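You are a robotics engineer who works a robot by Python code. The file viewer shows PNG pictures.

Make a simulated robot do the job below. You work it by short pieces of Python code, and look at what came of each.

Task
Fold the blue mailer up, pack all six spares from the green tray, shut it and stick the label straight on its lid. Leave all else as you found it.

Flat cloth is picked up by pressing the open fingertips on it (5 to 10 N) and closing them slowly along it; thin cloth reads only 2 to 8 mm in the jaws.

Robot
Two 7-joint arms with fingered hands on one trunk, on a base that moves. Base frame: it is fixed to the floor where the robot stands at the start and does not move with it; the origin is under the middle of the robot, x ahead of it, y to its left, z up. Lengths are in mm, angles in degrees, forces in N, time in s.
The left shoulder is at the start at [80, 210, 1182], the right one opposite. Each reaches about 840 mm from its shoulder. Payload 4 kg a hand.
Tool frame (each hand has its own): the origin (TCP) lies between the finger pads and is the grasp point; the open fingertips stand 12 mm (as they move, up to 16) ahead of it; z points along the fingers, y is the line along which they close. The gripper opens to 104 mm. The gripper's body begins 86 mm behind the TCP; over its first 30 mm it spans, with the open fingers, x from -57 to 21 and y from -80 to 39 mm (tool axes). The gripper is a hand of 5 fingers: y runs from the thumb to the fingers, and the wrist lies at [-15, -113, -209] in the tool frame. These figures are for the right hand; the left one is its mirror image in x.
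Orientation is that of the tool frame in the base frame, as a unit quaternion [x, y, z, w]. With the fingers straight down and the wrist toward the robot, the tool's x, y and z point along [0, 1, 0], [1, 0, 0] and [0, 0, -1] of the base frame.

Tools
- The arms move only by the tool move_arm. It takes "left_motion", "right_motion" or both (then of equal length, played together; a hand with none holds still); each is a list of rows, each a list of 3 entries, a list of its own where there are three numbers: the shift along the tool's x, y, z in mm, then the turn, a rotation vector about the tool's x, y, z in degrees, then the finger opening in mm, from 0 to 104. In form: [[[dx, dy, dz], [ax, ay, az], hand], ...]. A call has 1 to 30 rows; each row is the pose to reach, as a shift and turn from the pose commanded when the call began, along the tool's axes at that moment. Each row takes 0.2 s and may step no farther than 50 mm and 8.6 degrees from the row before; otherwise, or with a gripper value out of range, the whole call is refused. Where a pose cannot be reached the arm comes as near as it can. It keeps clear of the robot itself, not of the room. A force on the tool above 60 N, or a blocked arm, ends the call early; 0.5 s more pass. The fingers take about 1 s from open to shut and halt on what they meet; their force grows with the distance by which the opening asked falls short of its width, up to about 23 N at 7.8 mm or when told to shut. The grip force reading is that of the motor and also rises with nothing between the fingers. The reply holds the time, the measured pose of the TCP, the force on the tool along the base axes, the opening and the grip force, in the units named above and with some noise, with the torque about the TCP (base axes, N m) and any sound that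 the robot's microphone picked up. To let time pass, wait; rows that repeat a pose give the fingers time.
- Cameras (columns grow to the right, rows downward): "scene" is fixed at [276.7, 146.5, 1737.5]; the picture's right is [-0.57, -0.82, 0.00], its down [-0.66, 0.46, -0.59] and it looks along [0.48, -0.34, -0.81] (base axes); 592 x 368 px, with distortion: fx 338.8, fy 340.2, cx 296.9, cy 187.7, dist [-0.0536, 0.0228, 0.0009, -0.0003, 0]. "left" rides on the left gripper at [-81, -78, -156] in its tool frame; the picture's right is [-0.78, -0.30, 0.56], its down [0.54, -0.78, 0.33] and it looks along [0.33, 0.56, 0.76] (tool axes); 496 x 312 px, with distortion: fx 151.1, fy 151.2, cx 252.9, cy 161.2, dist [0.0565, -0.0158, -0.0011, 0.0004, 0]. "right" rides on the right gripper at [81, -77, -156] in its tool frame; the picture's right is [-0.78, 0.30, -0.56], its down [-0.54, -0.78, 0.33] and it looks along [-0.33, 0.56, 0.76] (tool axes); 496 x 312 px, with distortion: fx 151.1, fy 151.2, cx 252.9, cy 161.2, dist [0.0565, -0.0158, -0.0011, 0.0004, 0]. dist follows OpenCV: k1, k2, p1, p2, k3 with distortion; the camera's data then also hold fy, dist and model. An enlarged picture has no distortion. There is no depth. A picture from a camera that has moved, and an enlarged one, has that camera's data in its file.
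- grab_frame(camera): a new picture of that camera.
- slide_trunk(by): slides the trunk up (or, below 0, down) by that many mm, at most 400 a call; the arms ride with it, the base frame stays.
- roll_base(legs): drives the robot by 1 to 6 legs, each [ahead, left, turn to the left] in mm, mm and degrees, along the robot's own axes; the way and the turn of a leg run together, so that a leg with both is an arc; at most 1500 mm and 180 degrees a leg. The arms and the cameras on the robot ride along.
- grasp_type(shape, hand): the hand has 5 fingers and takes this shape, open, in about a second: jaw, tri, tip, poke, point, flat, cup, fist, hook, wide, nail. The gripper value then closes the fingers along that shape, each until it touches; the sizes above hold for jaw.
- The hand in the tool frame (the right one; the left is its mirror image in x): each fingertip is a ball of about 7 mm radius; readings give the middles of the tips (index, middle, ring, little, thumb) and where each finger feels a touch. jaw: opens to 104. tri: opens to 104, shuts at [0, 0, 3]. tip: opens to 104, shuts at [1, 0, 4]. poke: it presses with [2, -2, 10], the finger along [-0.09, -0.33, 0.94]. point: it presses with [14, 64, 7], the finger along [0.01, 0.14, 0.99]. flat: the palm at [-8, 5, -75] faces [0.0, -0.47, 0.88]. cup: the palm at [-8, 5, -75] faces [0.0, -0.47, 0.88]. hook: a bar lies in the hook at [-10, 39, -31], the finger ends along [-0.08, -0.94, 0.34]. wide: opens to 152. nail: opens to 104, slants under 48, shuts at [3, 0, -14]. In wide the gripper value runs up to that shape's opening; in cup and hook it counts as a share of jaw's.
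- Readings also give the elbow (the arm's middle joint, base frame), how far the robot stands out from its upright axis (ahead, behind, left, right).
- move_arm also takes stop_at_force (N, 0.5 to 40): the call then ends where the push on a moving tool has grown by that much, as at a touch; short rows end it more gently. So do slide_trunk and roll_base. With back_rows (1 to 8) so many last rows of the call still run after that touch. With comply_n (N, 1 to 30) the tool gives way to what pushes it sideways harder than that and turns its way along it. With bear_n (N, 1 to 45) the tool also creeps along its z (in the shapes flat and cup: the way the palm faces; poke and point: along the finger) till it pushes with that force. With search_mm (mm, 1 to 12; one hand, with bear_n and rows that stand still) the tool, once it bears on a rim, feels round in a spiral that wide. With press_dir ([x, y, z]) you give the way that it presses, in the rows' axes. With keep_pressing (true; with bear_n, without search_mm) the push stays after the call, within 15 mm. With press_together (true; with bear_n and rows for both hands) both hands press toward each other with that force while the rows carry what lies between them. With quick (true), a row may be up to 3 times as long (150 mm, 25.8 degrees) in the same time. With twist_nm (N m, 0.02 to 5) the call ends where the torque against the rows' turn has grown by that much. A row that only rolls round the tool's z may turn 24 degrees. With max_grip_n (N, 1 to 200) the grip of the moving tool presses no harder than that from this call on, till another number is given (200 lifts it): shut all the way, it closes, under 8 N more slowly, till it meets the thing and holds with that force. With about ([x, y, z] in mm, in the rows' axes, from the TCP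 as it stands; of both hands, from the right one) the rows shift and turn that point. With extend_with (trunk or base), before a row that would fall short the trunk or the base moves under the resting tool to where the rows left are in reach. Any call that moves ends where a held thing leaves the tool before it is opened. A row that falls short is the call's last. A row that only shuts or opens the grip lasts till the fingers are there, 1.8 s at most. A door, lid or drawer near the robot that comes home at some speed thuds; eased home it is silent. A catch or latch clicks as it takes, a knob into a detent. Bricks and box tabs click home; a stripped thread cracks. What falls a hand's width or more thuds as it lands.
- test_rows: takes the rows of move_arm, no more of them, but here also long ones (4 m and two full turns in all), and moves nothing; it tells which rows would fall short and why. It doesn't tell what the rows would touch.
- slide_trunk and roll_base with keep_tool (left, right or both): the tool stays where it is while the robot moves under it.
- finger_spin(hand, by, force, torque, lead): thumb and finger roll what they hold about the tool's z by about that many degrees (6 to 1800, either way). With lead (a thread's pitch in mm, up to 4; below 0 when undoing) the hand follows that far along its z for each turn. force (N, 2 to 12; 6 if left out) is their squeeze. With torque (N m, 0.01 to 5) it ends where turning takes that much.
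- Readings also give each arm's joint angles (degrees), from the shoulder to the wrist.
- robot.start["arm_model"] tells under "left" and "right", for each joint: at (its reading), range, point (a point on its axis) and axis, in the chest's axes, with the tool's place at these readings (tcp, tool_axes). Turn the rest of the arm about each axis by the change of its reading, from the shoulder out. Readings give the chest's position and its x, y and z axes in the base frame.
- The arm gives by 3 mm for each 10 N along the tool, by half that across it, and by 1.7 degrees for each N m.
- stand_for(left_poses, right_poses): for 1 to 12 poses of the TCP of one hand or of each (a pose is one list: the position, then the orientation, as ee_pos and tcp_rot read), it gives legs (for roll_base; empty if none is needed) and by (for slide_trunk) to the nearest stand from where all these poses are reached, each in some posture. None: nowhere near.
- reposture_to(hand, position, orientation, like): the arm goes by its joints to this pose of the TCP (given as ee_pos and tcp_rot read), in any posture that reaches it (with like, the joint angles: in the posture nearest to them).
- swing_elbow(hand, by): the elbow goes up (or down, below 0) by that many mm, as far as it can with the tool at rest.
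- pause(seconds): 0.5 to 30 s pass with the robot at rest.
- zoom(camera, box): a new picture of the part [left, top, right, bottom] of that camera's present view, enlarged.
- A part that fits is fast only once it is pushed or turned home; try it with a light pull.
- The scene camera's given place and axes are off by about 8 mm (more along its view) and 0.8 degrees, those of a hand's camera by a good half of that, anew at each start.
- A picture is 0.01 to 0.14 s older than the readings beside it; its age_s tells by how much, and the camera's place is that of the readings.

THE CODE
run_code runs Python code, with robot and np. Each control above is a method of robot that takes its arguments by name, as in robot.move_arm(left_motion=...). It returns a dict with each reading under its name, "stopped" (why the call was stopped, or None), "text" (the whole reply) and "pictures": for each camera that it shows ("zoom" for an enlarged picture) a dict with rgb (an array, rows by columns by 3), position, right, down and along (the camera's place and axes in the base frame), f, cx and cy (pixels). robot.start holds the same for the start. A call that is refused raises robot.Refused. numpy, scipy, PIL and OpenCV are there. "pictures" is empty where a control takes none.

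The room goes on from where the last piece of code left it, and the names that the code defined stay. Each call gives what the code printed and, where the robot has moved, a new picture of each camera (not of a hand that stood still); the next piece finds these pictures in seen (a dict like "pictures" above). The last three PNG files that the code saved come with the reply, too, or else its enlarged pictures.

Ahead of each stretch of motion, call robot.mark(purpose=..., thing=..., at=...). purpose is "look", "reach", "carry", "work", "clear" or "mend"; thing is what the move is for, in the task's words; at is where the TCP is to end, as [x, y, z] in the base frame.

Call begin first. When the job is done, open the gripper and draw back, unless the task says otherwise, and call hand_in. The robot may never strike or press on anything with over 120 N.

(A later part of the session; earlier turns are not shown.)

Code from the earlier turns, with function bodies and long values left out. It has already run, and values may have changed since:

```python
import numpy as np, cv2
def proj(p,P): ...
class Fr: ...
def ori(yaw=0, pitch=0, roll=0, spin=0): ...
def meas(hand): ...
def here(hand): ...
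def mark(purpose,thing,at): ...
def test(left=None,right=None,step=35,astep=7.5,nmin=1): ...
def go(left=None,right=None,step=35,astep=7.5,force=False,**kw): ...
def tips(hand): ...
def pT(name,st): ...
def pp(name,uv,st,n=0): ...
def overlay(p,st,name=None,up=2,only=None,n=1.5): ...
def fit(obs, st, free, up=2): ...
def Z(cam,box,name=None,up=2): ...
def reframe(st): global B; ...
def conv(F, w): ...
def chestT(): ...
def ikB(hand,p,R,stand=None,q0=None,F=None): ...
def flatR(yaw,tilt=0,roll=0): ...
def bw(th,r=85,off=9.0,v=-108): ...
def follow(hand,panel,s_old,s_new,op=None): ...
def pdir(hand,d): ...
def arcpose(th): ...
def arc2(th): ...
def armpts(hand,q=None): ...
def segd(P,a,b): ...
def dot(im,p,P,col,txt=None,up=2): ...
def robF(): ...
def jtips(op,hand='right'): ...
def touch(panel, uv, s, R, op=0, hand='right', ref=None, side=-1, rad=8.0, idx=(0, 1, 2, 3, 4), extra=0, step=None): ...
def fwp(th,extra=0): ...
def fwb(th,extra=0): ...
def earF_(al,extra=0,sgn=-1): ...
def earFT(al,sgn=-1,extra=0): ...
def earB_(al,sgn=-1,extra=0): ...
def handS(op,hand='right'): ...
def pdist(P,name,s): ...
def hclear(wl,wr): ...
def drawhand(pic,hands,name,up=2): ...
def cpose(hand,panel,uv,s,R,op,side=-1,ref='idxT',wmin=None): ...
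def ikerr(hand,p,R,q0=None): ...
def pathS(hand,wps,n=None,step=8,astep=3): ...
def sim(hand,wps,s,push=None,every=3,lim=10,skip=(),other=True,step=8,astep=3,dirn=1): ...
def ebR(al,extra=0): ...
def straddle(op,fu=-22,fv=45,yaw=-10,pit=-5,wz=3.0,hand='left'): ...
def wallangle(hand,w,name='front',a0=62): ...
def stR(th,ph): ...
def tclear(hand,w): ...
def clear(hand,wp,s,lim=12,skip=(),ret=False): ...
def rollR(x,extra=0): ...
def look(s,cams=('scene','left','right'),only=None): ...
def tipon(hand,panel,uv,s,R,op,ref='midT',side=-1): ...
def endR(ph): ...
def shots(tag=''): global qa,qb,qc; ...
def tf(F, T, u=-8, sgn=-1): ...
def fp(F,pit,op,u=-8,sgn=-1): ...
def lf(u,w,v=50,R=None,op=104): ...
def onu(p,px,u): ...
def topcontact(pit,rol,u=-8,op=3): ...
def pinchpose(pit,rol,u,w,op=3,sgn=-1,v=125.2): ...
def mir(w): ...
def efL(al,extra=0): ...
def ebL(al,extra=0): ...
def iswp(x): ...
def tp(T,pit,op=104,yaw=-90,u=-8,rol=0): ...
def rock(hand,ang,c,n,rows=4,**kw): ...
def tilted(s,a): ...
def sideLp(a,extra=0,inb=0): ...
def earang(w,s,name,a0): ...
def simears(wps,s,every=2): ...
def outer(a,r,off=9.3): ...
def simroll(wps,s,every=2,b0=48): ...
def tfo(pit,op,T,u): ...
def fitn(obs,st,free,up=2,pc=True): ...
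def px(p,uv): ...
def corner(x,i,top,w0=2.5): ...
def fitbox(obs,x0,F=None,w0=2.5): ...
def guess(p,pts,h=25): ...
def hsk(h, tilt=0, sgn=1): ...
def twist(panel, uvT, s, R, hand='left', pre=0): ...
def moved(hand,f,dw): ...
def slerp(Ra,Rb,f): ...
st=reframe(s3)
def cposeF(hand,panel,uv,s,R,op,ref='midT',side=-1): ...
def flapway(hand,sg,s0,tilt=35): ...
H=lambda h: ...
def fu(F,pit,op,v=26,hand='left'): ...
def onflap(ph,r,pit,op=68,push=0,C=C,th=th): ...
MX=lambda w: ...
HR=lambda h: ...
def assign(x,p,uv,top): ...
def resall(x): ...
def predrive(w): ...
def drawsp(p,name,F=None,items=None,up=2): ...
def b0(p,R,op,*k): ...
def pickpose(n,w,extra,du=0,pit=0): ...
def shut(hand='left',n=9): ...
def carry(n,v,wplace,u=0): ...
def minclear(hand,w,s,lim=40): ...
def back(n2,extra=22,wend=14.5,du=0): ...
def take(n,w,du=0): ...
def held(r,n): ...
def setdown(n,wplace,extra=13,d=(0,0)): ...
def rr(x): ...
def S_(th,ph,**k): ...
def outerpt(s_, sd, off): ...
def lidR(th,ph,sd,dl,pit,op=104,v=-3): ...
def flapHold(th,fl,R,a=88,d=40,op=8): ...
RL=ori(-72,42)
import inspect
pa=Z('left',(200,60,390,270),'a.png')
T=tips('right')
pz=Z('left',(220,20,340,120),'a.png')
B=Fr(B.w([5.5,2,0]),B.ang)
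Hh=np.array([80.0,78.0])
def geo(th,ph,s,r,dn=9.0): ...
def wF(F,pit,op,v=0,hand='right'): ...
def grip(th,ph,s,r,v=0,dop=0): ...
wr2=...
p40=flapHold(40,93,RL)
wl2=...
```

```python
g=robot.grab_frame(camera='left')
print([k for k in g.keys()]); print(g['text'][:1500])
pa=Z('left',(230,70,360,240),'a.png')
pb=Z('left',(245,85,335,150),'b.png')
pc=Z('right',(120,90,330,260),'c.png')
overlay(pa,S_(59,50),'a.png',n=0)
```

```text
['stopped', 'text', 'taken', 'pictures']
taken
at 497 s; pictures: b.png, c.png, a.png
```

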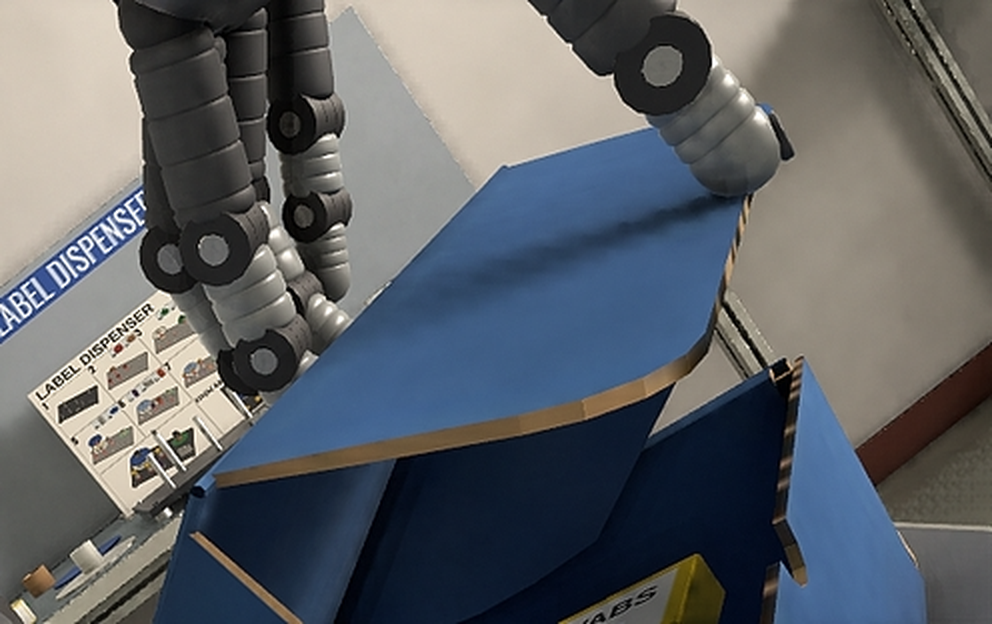

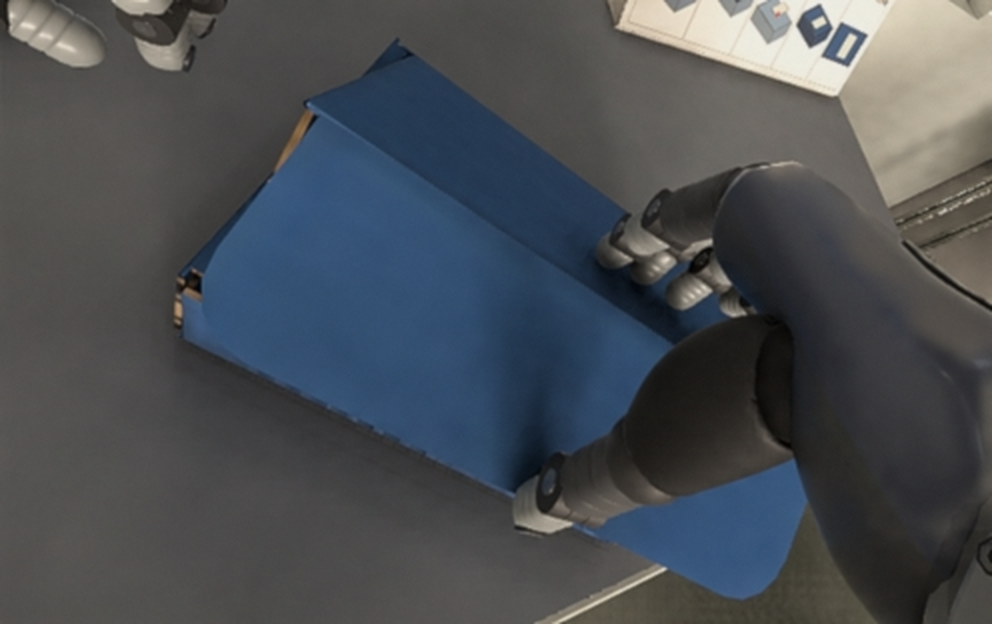

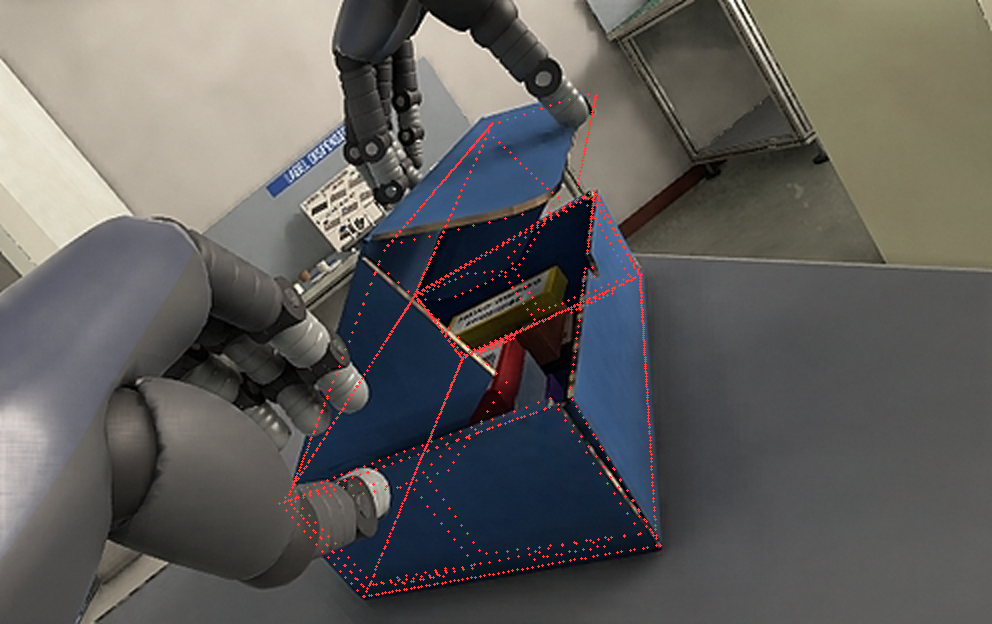

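```python
from scipy.optimize import brentq
p,R,op=here('right'); m=meas('right'); print(p,op); print(m[0])
Tt=(tips('right')-m[0])@m[1]; print(Tt)
fI=np.array([Tt[0,1],Tt[0,2]]); fT=np.array([Tt[4,1],Tt[4,2]]); Dj=np.linalg.norm(fI-fT); print(Dj)
def grip2(th,ph,r,v=0,op=82,dn=8.3,fI=None,fT=None,vb=False):
    fI=globals()['fI'] if fI is None else fI; fT=globals()['fT'] if fT is None else fT
    D=np.linalg.norm(fI-fT)
    s=brentq(lambda s: np.linalg.norm(geo(th,ph,s,r,dn)[0]-geo(th,ph,s,r,dn)[1])-D,5,140)
    F,Th,T,C=geo(th,ph,s,r,dn); d=F-Th; e=fI-fT
    pit=np.degrees(np.arctan2(d[1],d[0])+np.arctan2(e[1],e[0]))
    R=ori(0,pit); p=np.array([Th[0],v,Th[1]])-R@np.array([0,fT[0],fT[1]])
    if vb: print(th,ph,r,'s',round(s,1),'pit',round(pit,1),'p',p,'F',F,'Th',Th,'T',T)
    return (p,R,op)
seq=[(55.5,55,58),(54,56,50),(50,72,49),(47,90,49),(47,104,49)]
wr3=[grip2(*q,vb=True) for q in seq]
wr4=[grip2(t,104,49,vb=True) for t in (55,63,70)]
print(test(right=wr3+wr4,step=12,astep=5))
for w,q in zip(wr3+wr4,seq+[(55,104),(63,104),(70,104)]):
    print(q, clear('right',w,S_(q[0],q[1]),lim=14,ret=True))
```

```text
[-72.2   0.7 155.4] 55.01133792619038
[ 623.2   -5.6 1005. ]
[[-154.6 -681.5  807.9]
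 [-170.  -673.6  808.8]
 [-187.4 -673.4  803.9]
 [-201.5 -670.1  788.5]
 [-185.2 -774.5  808.3]]
92.99321694165674
55.5 55 58 s 37.2 pit -1.9 p [691.9   0.  938.9] F [-16.2 154.2] Th [-109.1  156.8] T [-116.2  144.2]
54 56 50 s 46.0 pit -7.7 p [776.    0.  861.4] F [ -7.1 151.5] Th [-99.3 163.4] T [-114.   148.2]
50 72 49 s 53.1 pit -6.3 p [769.3   0.  881.6] F [  3.7 152.8] Th [-88.7 162.5] T [-100.8  144. ]
47 90 49 s 63.9 pit -5.2 p [768.2   0.  891.5] F [ 15.7 149.3] Th [-76.9 157.4] T [-83.8 136.4]
47 104 49 s 75.4 pit -4.6 p [768.5   0.  891.8] F [ 24.1 141.5] Th [-68.6 148.5] T [-70.2 126.5]
55 104 49 s 75.4 pit 3.4 p [648.5   0.  979.7] F [ 15.8 133.1] Th [-77.  127.1] T [-75.5 105.1]
63 104 49 s 75.4 pit 11.4 p [ 517.5    0.  1050.1] F [  8.8 123.6] Th [-82.3 104.8] T [-77.7  83.2]
70 104 49 s 75.4 pit 18.4 p [ 395.8    0.  1096.1] F [  3.8 114.6] Th [-84.3  84.8] T [-77.2  64. ]
(False, '140 rows: right hand would fall short: row 7, 8, 9, 10, 11, 12, 13, 14, 15, 16, 17, 18, 19, 20, 21, 22, 23, 24, 25, 26, 27, 28, 29, 30 (row 7: joint 4 at its end (1 is at the shoulder); short by 54.0 mm and 0.0 degrees; no clear posture reaches the last pose from here; with extend_with the robot looks for a place from which the rows are in reach)')
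(55.5, 55, 58) {}
(54, 56, 50) {}
(50, 72, 49) {}
(47, 90, 49) {}
(47, 104, 49) {}
(55, 104) {}
(63, 104) {}
(70, 104) {}
at 497 s; pictures: scene
```

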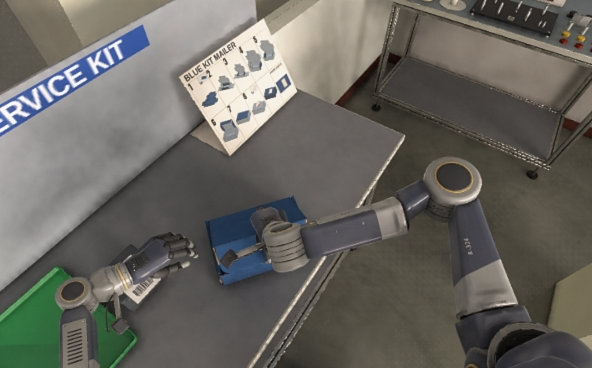

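```python
p,R,op=here('right')
Tt=(tips('right')-p)@R; print(Tt)
fI=np.array([Tt[0,1],Tt[0,2]]); fT=np.array([Tt[4,1],Tt[4,2]]); Dj=np.linalg.norm(fI-fT); print(Dj)
wr3=[grip2(*q,vb=True) for q in seq]
wr4=[grip2(t,104,49,vb=True) for t in (55,63,70)]
print(test(right=wr3+wr4,step=12,astep=5))
for w,q in zip(wr3+wr4,seq+[(55,104),(63,104),(70,104)]):
    print(q, clear('right',w,S_(q[0],q[1]),lim=14,ret=True))
```

```text
[[  6.4  49.7   4.7]
 [-10.5  53.4   5.4]
 [-27.3  49.1   0.1]
 [-41.4  48.7 -15.5]
 [  0.8 -48.1   4.9]]
97.73699094061348
55.5 55 58 s 42.8 pit -3.5 p [-60.8   0.  158.7] F [-11.6 151. ] Th [-109.1  156.8] T [-116.2  144.2]
54 56 50 s 51.3 pit -9.0 p [-51.1   0.  160.7] F [ -2.7 148.4] Th [-99.3 163.4] T [-114.   148.2]
50 72 49 s 58.8 pit -8.0 p [-40.5   0.  160.7] F [  8.1 149.2] Th [-88.7 162.5] T [-100.8  144. ]
47 90 49 s 69.9 pit -7.2 p [-28.7   0.  156.1] F [ 20.  145.3] Th [-76.9 157.4] T [-83.8 136.4]
47 104 49 s 81.4 pit -6.7 p [-20.3   0.  147.8] F [ 28.5 137.4] Th [-68.6 148.5] T [-70.2 126.5]
55 104 49 s 81.4 pit 1.3 p [-29.    0.  133.1] F [ 20.7 129.6] Th [-77.  127.1] T [-75.5 105.1]
63 104 49 s 81.4 pit 9.3 p [-35.7   0.  117.4] F [ 14.1 120.9] Th [-82.3 104.8] T [-77.7  83.2]
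70 104 49 s 81.4 pit 16.3 p [-39.6   0.  103. ] F [  9.4 112.5] Th [-84.3  84.8] T [-77.2  64. ]
(True, '11 rows: every row is in reach')
(55.5, 55, 58) {'lid': (0.4, 'midT', [276.0, -11.0], -1), 'tuck': (4.1, 'thbT', [373.0, 0.0], -1)}
(54, 56, 50) {'lid': (0.5, 'midT', [267.0, -11.0], -1), 'tuck': (4.1, 'thbT', [365.0, 0.0], -1)}
(50, 72, 49) {'lid': (0.3, 'midT', [260.0, -11.0], -1), 'tuck': (3.8, 'thbT', [363.0, 0.0], -1)}
(47, 90, 49) {'lid': (0.1, 'midT', [249.0, -11.0], -1), 'tuck': (3.3, 'thbT', [362.0, 0.0], -1)}
(47, 104, 49) {'lid': (0.1, 'midT', [237.0, -11.0], -1), 'tuck': (2.6, 'thbT', [362.0, 0.0], -1)}
(55, 104) {'lid': (0.2, 'midT', [237.0, -11.0], -1), 'tuck': (2.4, 'thbT', [362.0, 0.0], -1)}
(63, 104) {'lid': (0.3, 'midT', [237.0, -11.0], -1), 'tuck': (2.2, 'thbT', [362.0, 0.0], -1)}
(70, 104) {'front': (5.4, 'thbT', [-156.0, -10.0], 1), 'lid': (0.4, 'midT', [237.0, -11.0], -1), 'tuck': (2.0, 'thbT', [361.0, 0.0], -1)}
at 497 s; pictures: scene
```

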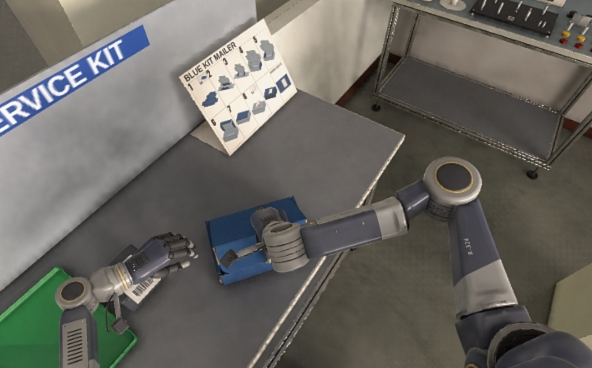

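```python
wr3b=wr3+[grip2(52,105,49),grip2(58,105,49)]
mark('work','mailer tuck flap',wr3b[-1][0])
r=go(right=wr3b,step=9,astep=4)
print(tips('right'))
pa=Z('left',(230,70,360,240),'a.png');overlay(pa,S_(58,105),'a.png',n=0)
pb=Z('left',(255,95,345,190),'b.png')
```

```text
t=499.3 stopped=stopped in row 8 (right hand): the held thing left the tool; the commanded pose is now the measured one
 left: p=[-39.5, 182.8, 124.1] F=[-0.2, -0.1, -0.2] gap=18.0 grip=0.1 q=[59, 53, -69, 62, 127, -75, -90] elb=[-395.0, 401.0, 201.0]
 right: p=[-27.9, -1.8, 156.0] F=[-2.5, 0.7, 1.6] gap=91.4 grip=5.2 q=[9, 92, -94, 76, 64, -75, 71] elb=[-214.0, -299.0, 401.0]
  | right_touch: [-, -, -, -, [-0.4, -45.1, 7.8]]
  | right joints allow a turn about the tool's z of: [90.0, -120.0]
  | stopped in row 8 (right hand): the held thing left the tool; the commanded pose is now the measured one
[[ 18.6   4.  145.3]
 [ 23.  -13.  144.5]
 [ 19.2 -29.1 149. ]
 [ 22.2 -43.3 164.9]
 [-78.2  -2.3 159.1]]
at 499 s; pictures: scene, right, a.png, b.png
```

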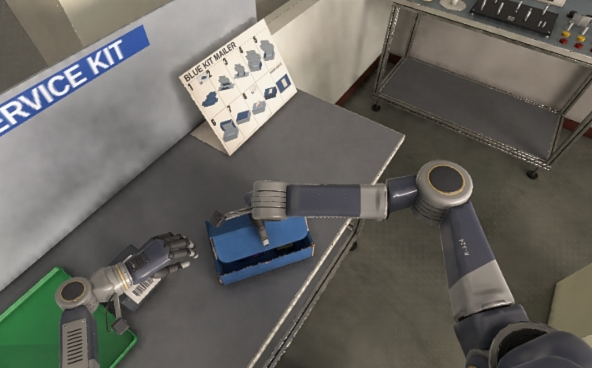

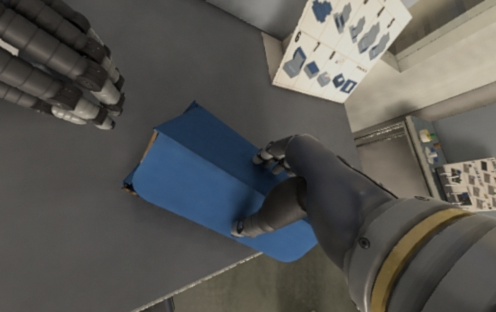

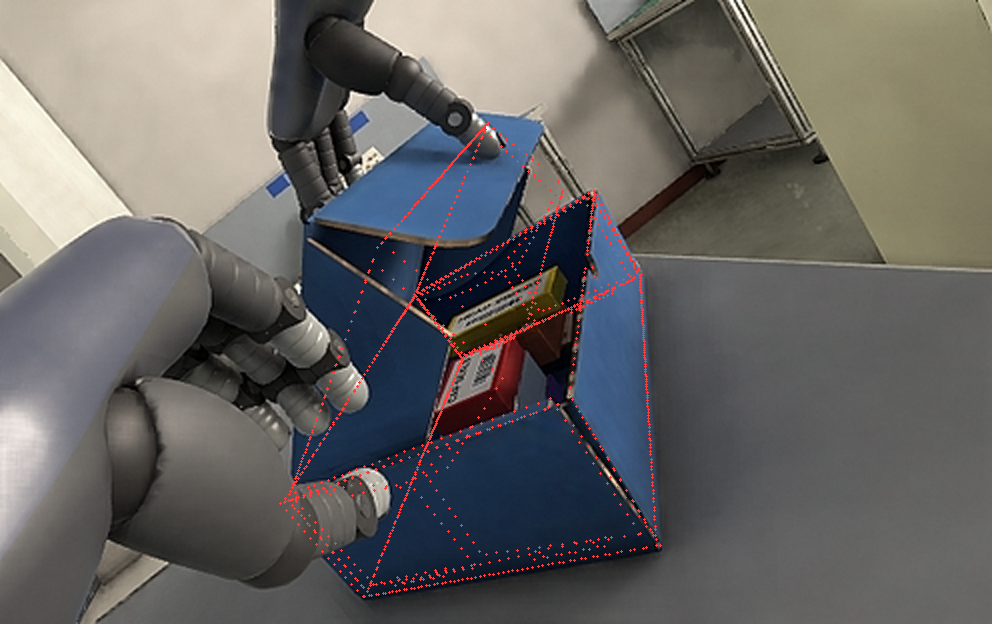

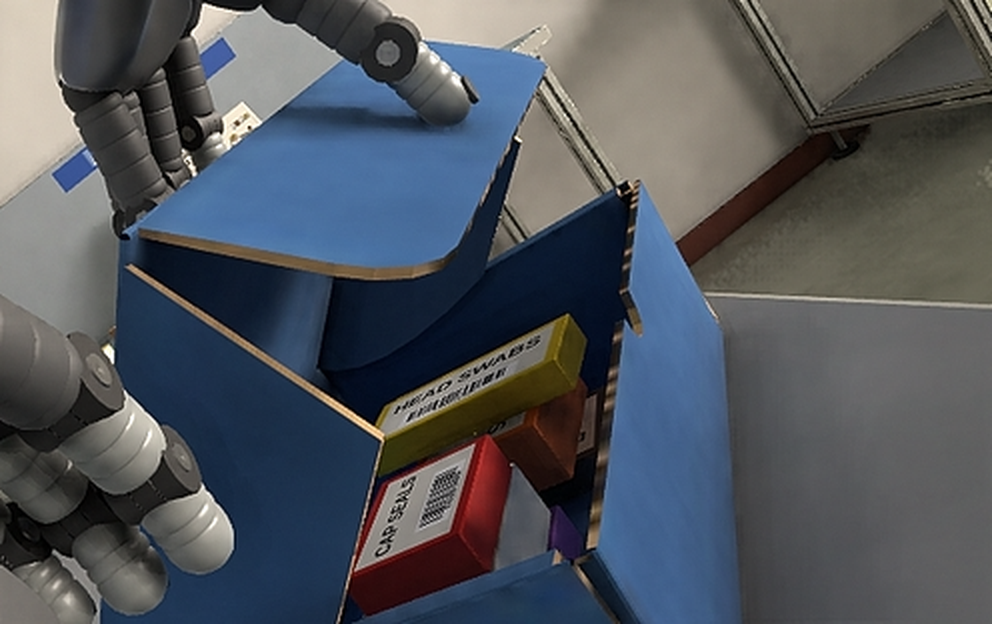

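```python
pc=Z('scene',(190,170,330,300),'c.png')
obs=[(pb,(123,236),'lid',(316,117),0),(pb,(383,438),'flL',(286,183),0),(pb,(127,267),'flL',(309.5,117),0),(pb,(519,138),'flR',(286,-183),0),(pb,(545,62),'tuck',(383,-102),0),(pb,(388,274),'tuck',(368,112.5),0),(pb,(140,236),'tuck',(317,112.5),0),
(pb,(637,182),'front',(-156.4,-125),0),(pb,(592,550),'front',(-156.4,125),0),(pa,(660,546),'base',(-81.3,128.5),0),(pa,(364,597),'base',(81.3,128.5),0)]
sfit=fitn(obs,S_(46,85),['back','lid','tuck','front','flL','flR'])
overlay(pc,sfit,'c.png',n=0)
p,R,op=here('right');print(op,(tips('right')-p)@R)
```

```text
{'back': 92.1, 'lid': 45.7, 'tuck': 84.2, 'front': 84.0, 'flL': 89.8, 'flR': 77.8} off [[-2.0, -2.5, -0.3], [1.4, -2.3, -1.3]] res [1.4 0.9 0.4 0.7 0.2 5.4 0.3 0.4 0.3 0.2 0.1]
82.0 [[  5.7  47.1   4.1]
 [-11.3  51.5   4.4]
 [-27.4  47.1   0.5]
 [-41.6  47.9 -15.6]
 [ -0.1 -50.7   3.1]]
at 499 s; pictures: c.png
```

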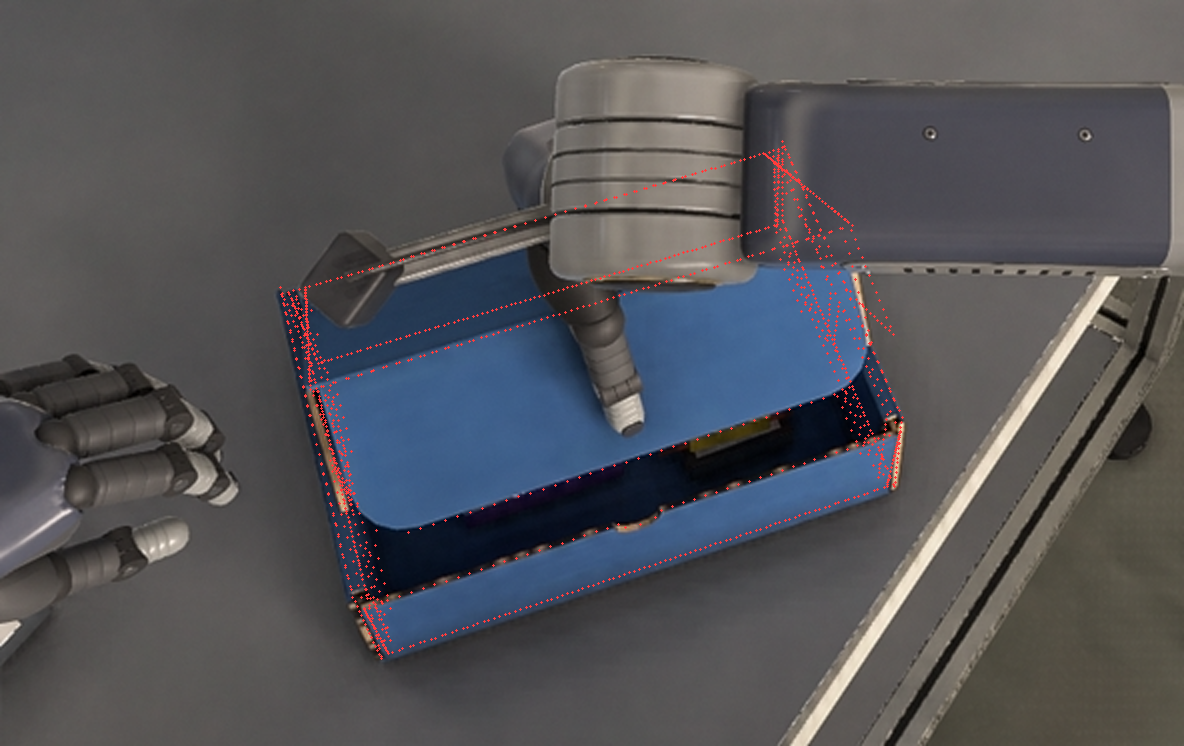

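```python
fI=np.array([47.1,4.1]); fT=np.array([-51.3,3.1])
wr3c=[grip2(48,97,48,vb=True),grip2(50,106,48,vb=True),grip2(55,106,48,vb=True),grip2(61,106,48,vb=True)]
mark('work','mailer tuck flap',wr3c[-1][0])
r=go(right=wr3c,step=9,astep=4)
print(tips('right'))
pa=Z('left',(230,70,360,240),'a.png');overlay(pa,S_(61,104),'a.png',n=0)
pb=Z('left',(255,105,345,200),'b.png')
pc=Z('scene',(190,170,330,300),'c.png')
```

```text
48 97 48 s 76.8 pit -6.0 p [-22.4   0.  148.6] F [ 24.  139.6] Th [-73.8 150.8] T [-78.2 128.3]
50 106 48 s 84.5 pit -4.0 p [-18.9   0.  140. ] F [ 27.8 132.6] Th [-70.3 140.5] T [-70.3 117.6]
55 106 48 s 84.5 pit 1.0 p [-23.9   0.  131.2] F [ 23.2 127.9] Th [-75.2 127.2] T [-73.2 104.3]
61 106 48 s 84.5 pit 7.0 p [-28.9   0.  120. ] F [ 18.3 121.7] Th [-79.4 110.7] T [-75.1  88.1]
t=500.6 stopped=stopped in row 4 (right hand): the held thing left the tool; the commanded pose is now the measured one
 left: p=[-39.3, 182.9, 123.9] F=[-0.2, 0.4, 0.3] gap=18.0 grip=0.2 q=[59, 53, -69, 62, 127, -75, -90] elb=[-395.0, 401.0, 201.0]
 right: p=[-22.2, 0.1, 145.8] F=[-2.6, 0.3, 1.9] gap=90.8 grip=5.0 q=[9, 90, -96, 76, 61, -74, 73] elb=[-217.0, -299.0, 391.0]
  | right_touch: [-, -, -, -, [-1.1, -46.3, 6.1]]
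  | right joints allow a turn about the tool's z of: [90.0, -120.0]
  | stopped in row 4 (right hand): the held thing left the tool; the commanded pose is now the measured one
[[ 24.7   5.7 136.9]
 [ 29.  -11.3 136.1]
 [ 24.6 -27.2 141.4]
 [ 27.3 -41.7 156.3]
 [-73.1  -0.7 147.5]]
at 502 s; pictures: scene, right, a.png, b.png, c.png
```

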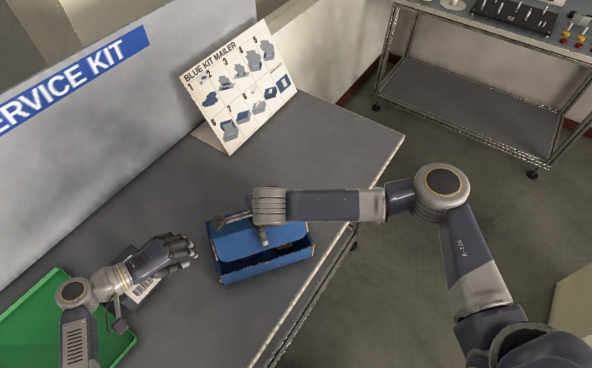

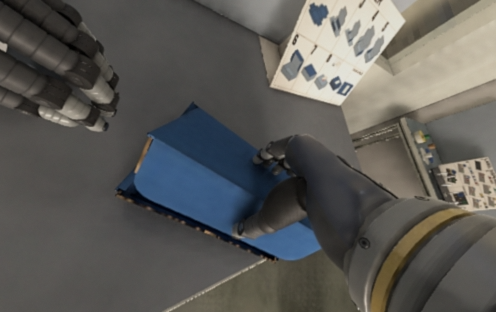

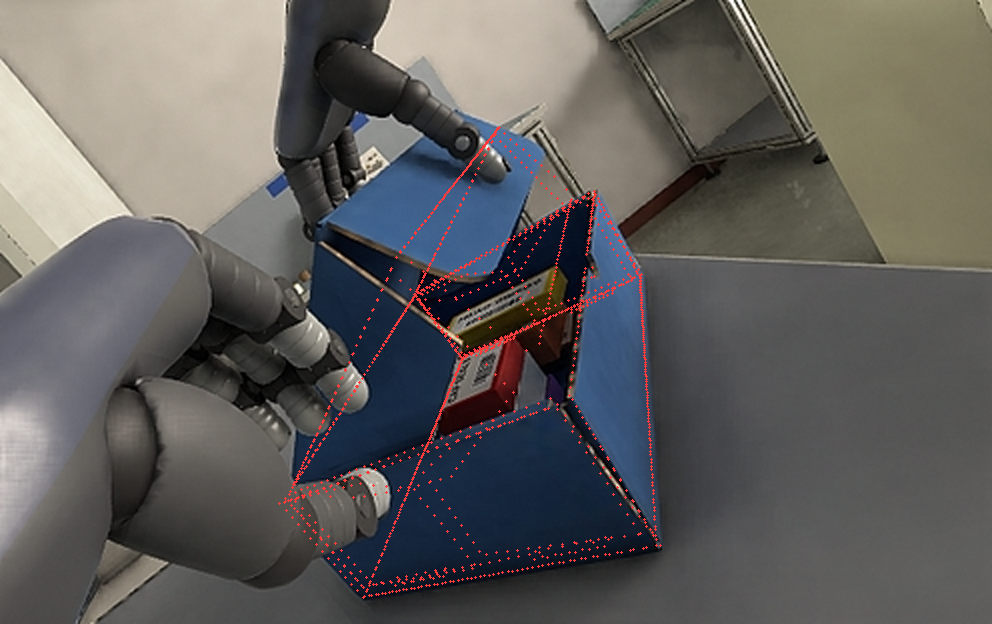

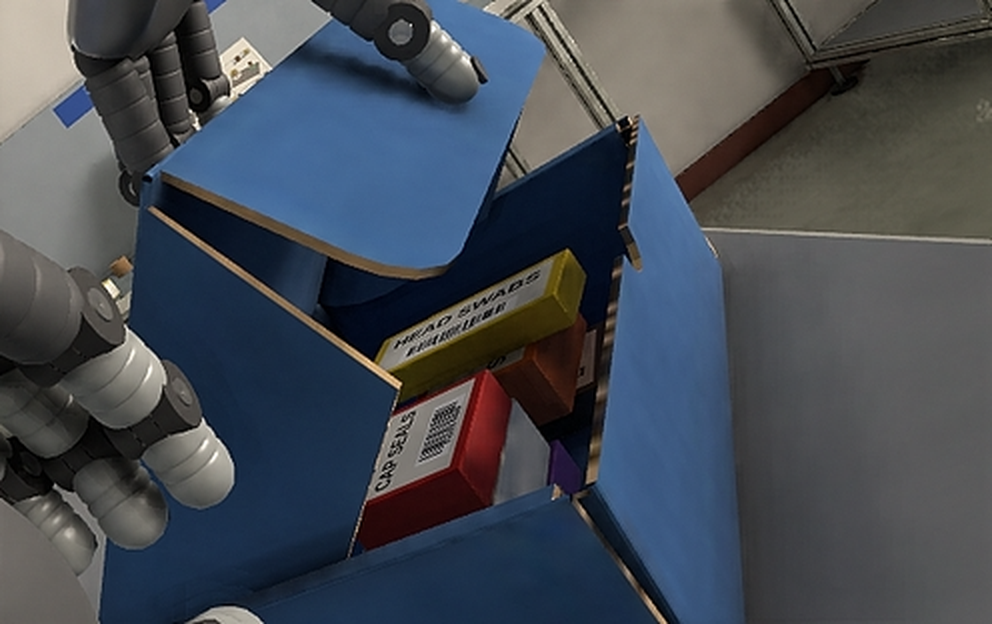

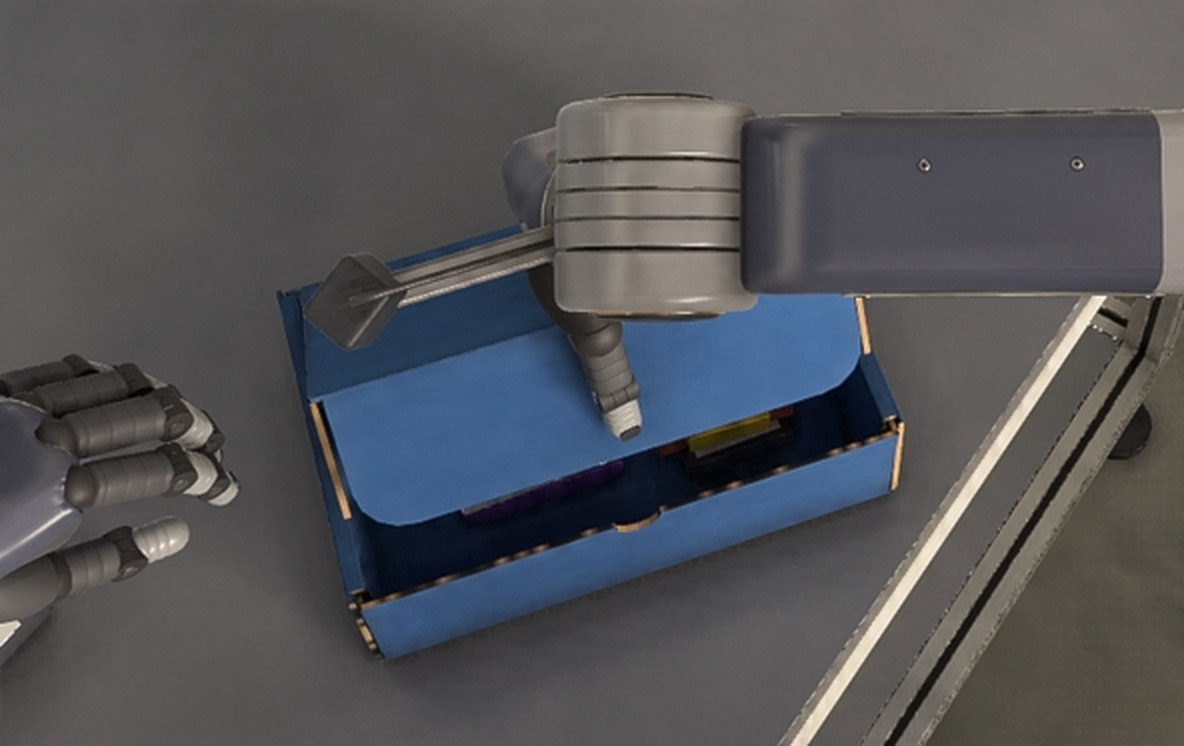

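```python
fI=np.array([47.4,4.3]); fT=np.array([-50.8,3.3])
wr3d=[grip2(51,104,46,dn=6.5,vb=True),grip2(56,106,46,dn=5.5,vb=True),grip2(63,106,46,dn=5,vb=True),grip2(70,105,46,dn=5,vb=True)]
mark('work','mailer tuck flap',wr3d[-1][0])
r=go(right=wr3d,step=9,astep=4)
print(tips('right'))
pa=Z('left',(230,70,360,240),'a.png');overlay(pa,S_(70,104),'a.png',n=0)
pb=Z('left',(255,105,345,200),'b.png')
pc=Z('scene',(190,170,330,300),'c.png')
```

```text
51 104 46 s 84.5 pit -5.5 p [-21.    0.  139.1] F [ 25.8 130.3] Th [-71.9 140.7] T [-73.2 115.9]
56 106 46 s 86.9 pit -1.3 p [-24.5   0.  128.6] F [ 22.8 123.2] Th [-75.4 126.4] T [-73.6 101.6]
63 106 46 s 87.2 pit 5.4 p [-29.8   0.  115.1] F [ 17.7 115.3] Th [-80.1 107.1] T [-75.4  82.7]
70 105 46 s 86.3 pit 12.4 p [-34.4   0.  101.7] F [ 12.9 107.8] Th [-83.2  87.6] T [-76.   63.8]
t=504.0 stopped=None
 left: p=[-39.4, 182.9, 124.1] F=[-0.1, -0.4, -0.2] gap=18.0 grip=0.1 q=[59, 53, -69, 62, 127, -75, -89] elb=[-396.0, 400.0, 203.0]
 right: p=[-35.1, 0.2, 101.3] F=[-3.2, -0.4, 2.8] gap=90.0 grip=5.3 q=[9, 85, -107, 90, 32, -73, 98] elb=[-218.0, -302.0, 368.0]
  | right_touch: [[5.5, 46.1, 9.3], -, -, -, [-1.7, -46.3, 5.1]]
  | right joints allow a turn about the tool's z of: [130.0, -60.0]
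[[ 13.9   6.1 108.1]
 [ 16.2 -10.5 109.9]
 [ 10.7 -27.1 112. ]
 [  8.6 -41.4 127. ]
 [-83.9  -0.7  87. ]]
at 504 s; pictures: scene, right, a.png, b.png, c.png
```

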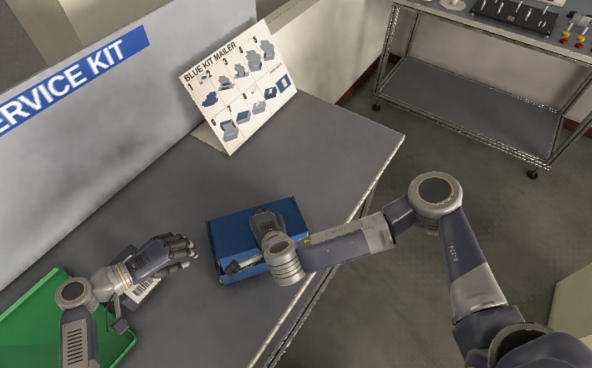

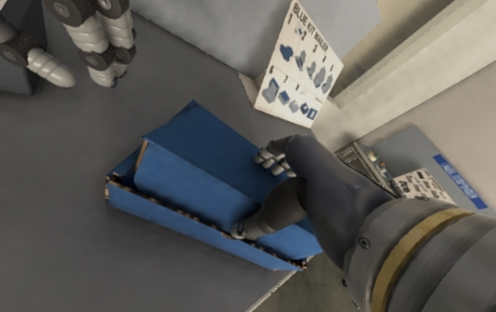

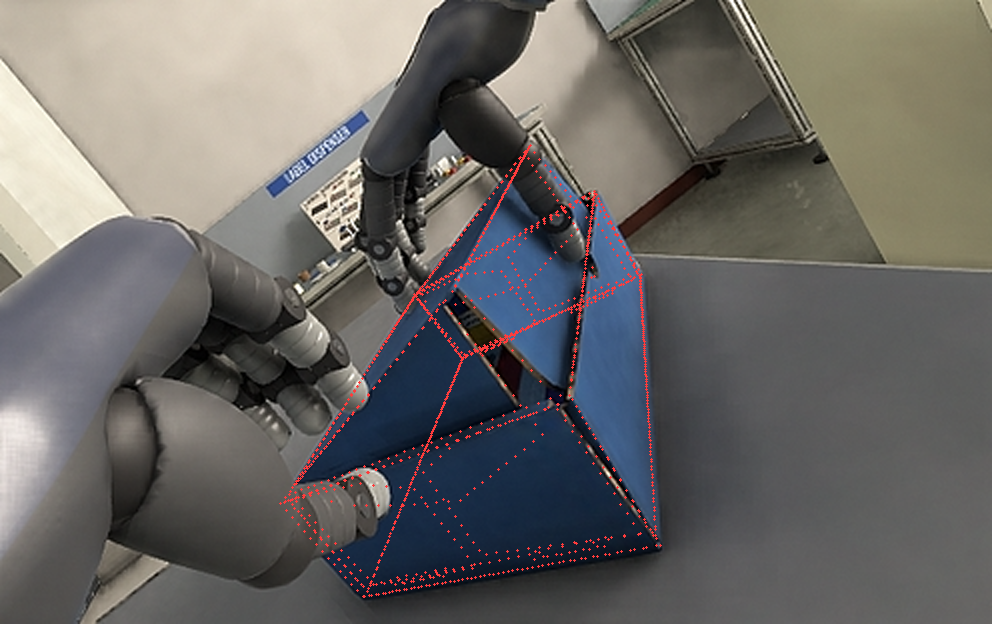

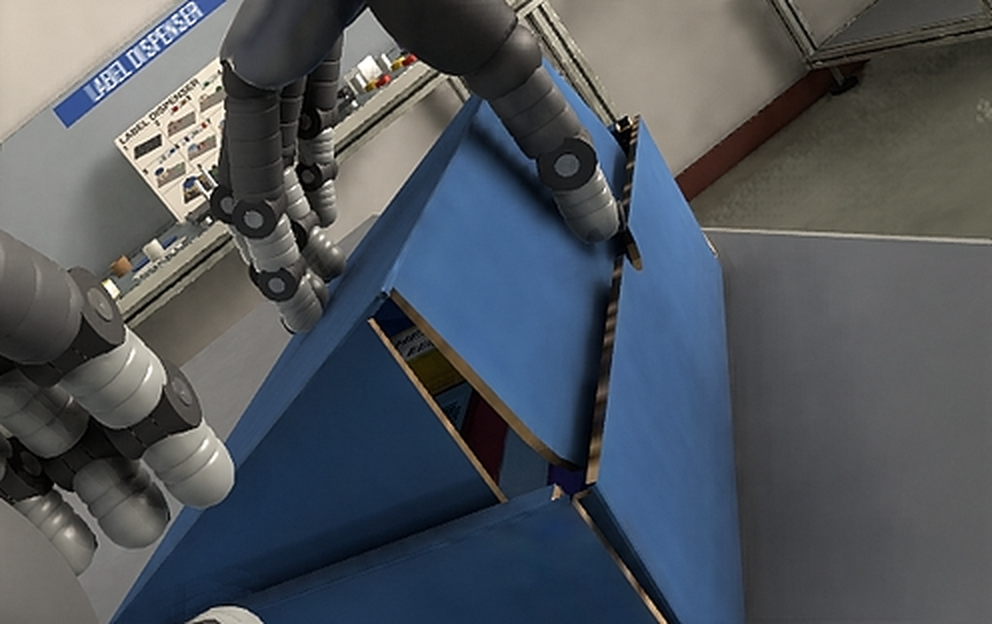

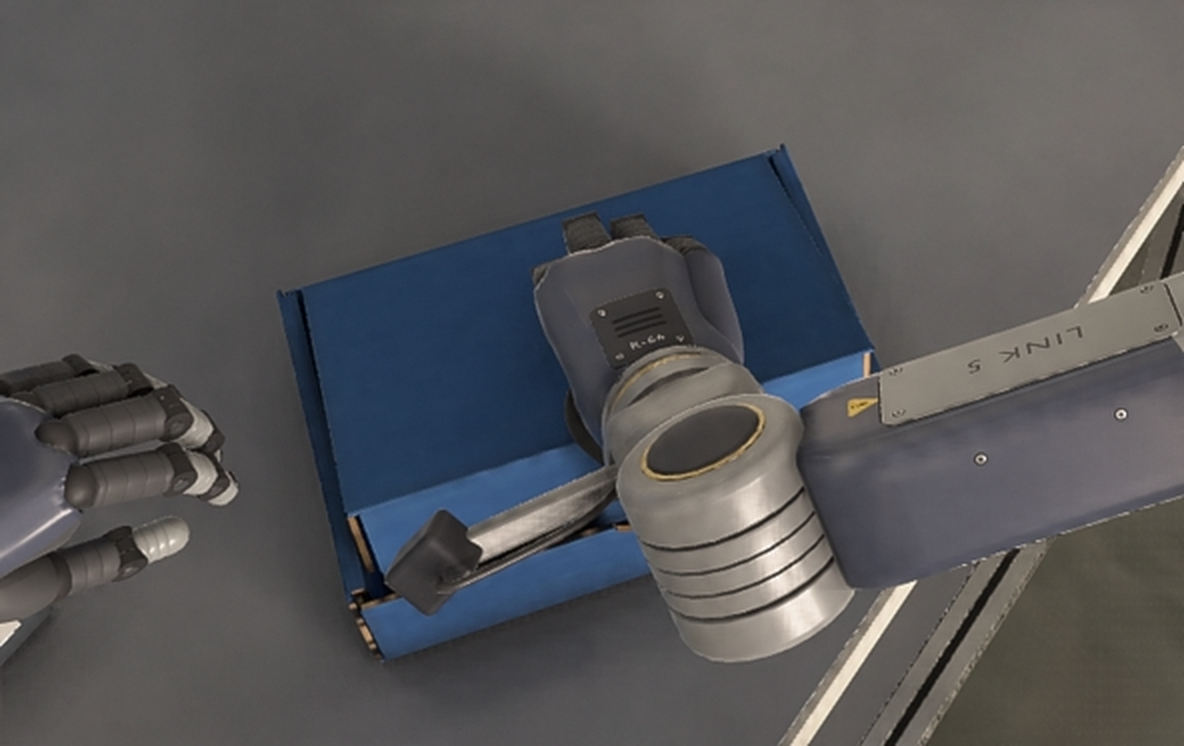

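```python
def wF2(F,pit,op,v=0):
    R=ori(0,pit); j=jtips(op,'right')[0].copy(); j[0]=0; j[2]=3.8
    return (np.array([F[0],v,F[1]])-R@j,R,op)
wr5=[wF2(geo(72,100,86,46,5)[0],9,94),wF2(geo(75,100,85,46,5)[0],7,104),wF2(geo(82,100,84,46,4.5)[0],8,104),wF2(geo(90,100,84,46,4.5)[0],8,104)]
for w in wr5:
    Tt=w[0]+(w[1]@jtips(w[2],'right').T).T
    print(w[0],'F',Tt[0],'Th',Tt[4])
mark('work','mailer lid',wr5[-1][0])
r=go(right=wr5,step=7,astep=3)
print(tips('right'))
pa=Z('left',(230,70,360,240),'a.png');overlay(pa,S_(90,92),'a.png',n=0)
pb=Z('left',(255,115,345,210),'b.png')
pc=Z('scene',(190,170,330,300),'c.png')
```

```text
[-42.4   0.  100.8] F [ 11.4   6.  106.2] Th [-96.4   0.   90.1]
[-49.8   0.   98.7] F [  9.1   6.  102.9] Th [-109.1    0.    89.4]
[-53.2   0.   88.5] F [ 5.7  6.  93.8] Th [-112.3    0.    78.2]
[-54.6   0.   78.1] F [ 4.3  6.  83.3] Th [-113.7    0.    67.7]
t=505.7 stopped=None
 left: p=[-39.4, 182.9, 124.1] F=[0.5, 0.0, 0.9] gap=18.0 grip=0.2 q=[59, 53, -69, 62, 127, -75, -89] elb=[-396.0, 398.0, 204.0]
 right: p=[-53.0, -0.0, 79.1] F=[1.5, 0.3, 3.2] gap=98.2 grip=0.0 q=[10, 83, -108, 90, 35, -72, 97] elb=[-220.0, -301.0, 359.0]
  | right_touch: [-, [-9.8, 65.4, 11.3], -, -, -]
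  | right joints allow a turn about the tool's z of: [130.0, -50.0]
[[   6.1    6.4   86.1]
 [   9.1  -11.6   85.1]
 [   6.1  -28.7   87.3]
 [   0.1  -43.4  105.9]
 [-111.1   -0.6   69.6]]
at 506 s; pictures: scene, right, a.png, b.png, c.png
```

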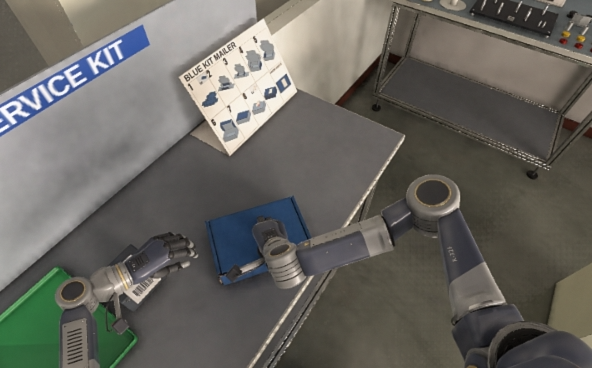

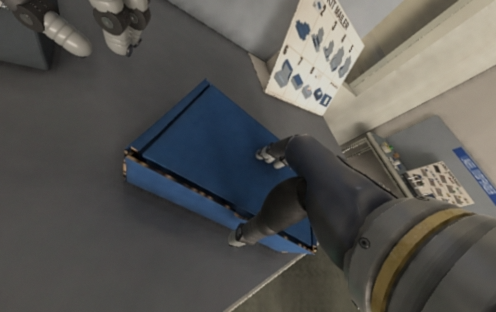

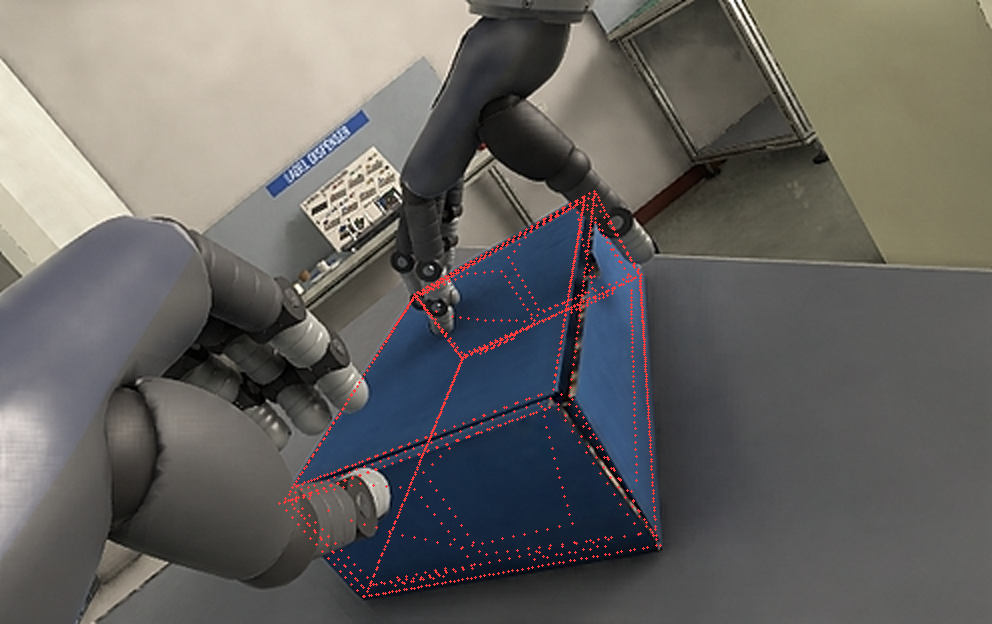

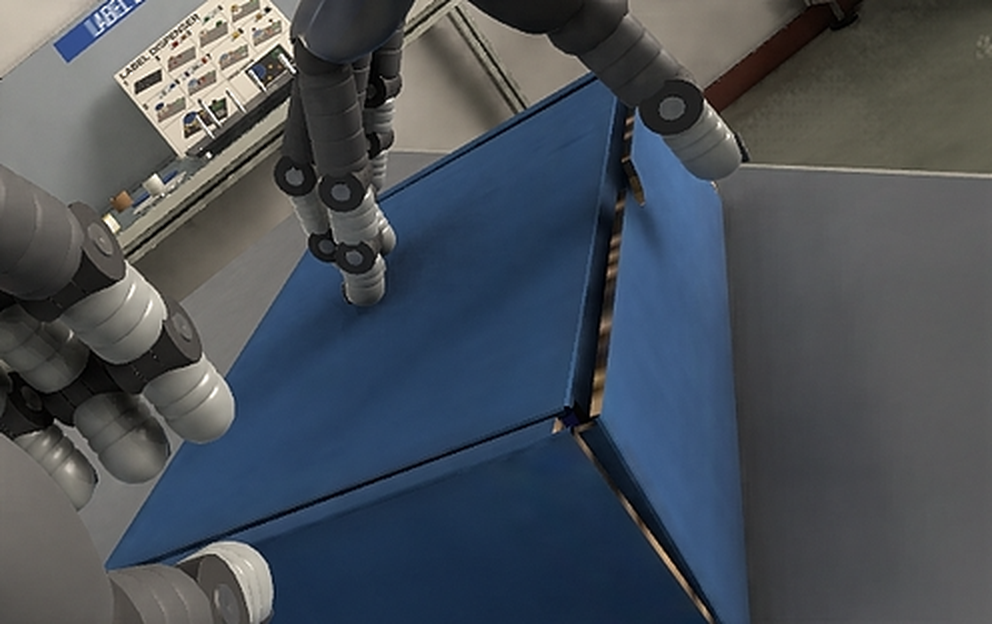

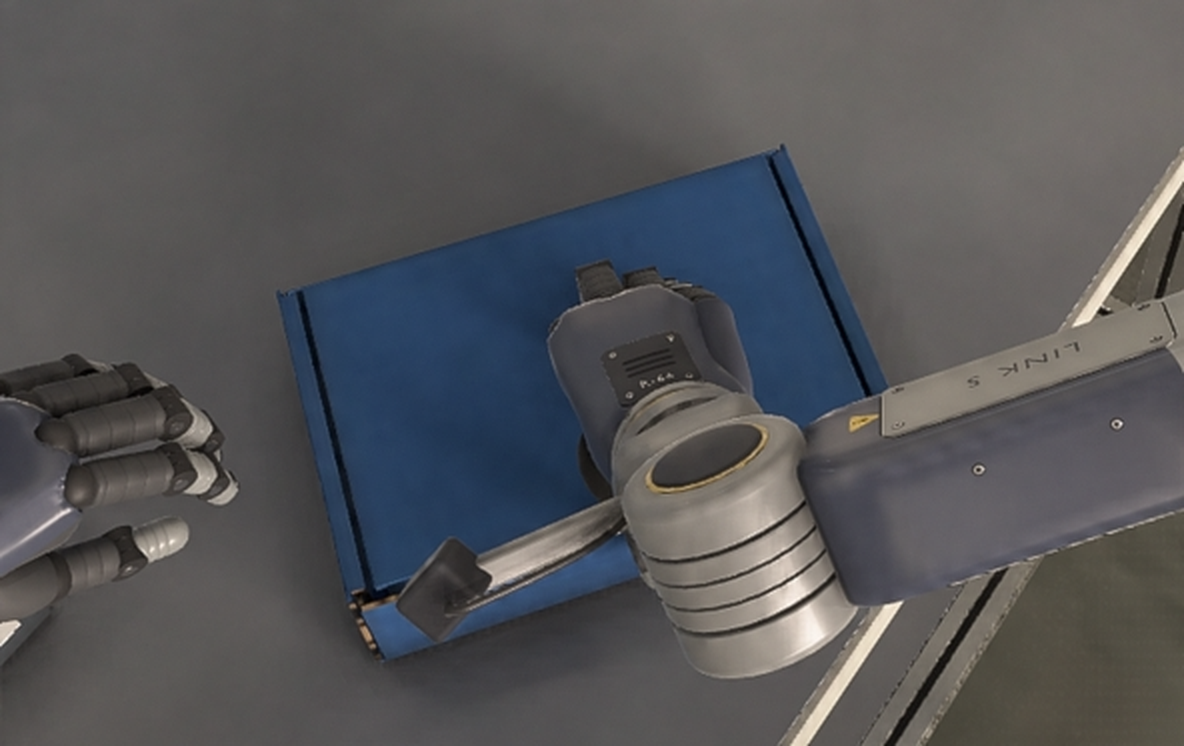

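```python
p,R,op=here('right')
mark('work','mailer lid',p+[-0.5,0,-6])
r=go(right=[(p+np.array([-0.5,0,-6.5]),R,104)],step=2.5,astep=3)
print(tips('right'))
pb=Z('left',(255,115,345,210),'b.png')
```

```text
t=506.8 stopped=None
 left: p=[-39.8, 182.7, 124.1] F=[0.0, 0.7, 0.2] gap=18.0 grip=0.1 q=[59, 53, -69, 62, 127, -75, -90] elb=[-396.0, 398.0, 204.0]
 right: p=[-53.6, -0.0, 76.8] F=[0.1, 0.3, 10.1] gap=95.3 grip=0.1 q=[9, 82, -108, 90, 33, -72, 98] elb=[-223.0, -301.0, 356.0]
  | right_touch: [-, [-9.3, 63.7, 11.1], -, -, -]
  | right joints allow a turn about the tool's z of: [130.0, -50.0]
[[   5.4    6.3   84.5]
 [   7.4  -10.6   83.1]
 [   5.4  -28.8   85.8]
 [  -0.9  -43.4  104.4]
 [-111.6   -0.5   66.5]]
at 507 s; pictures: scene, b.png
```

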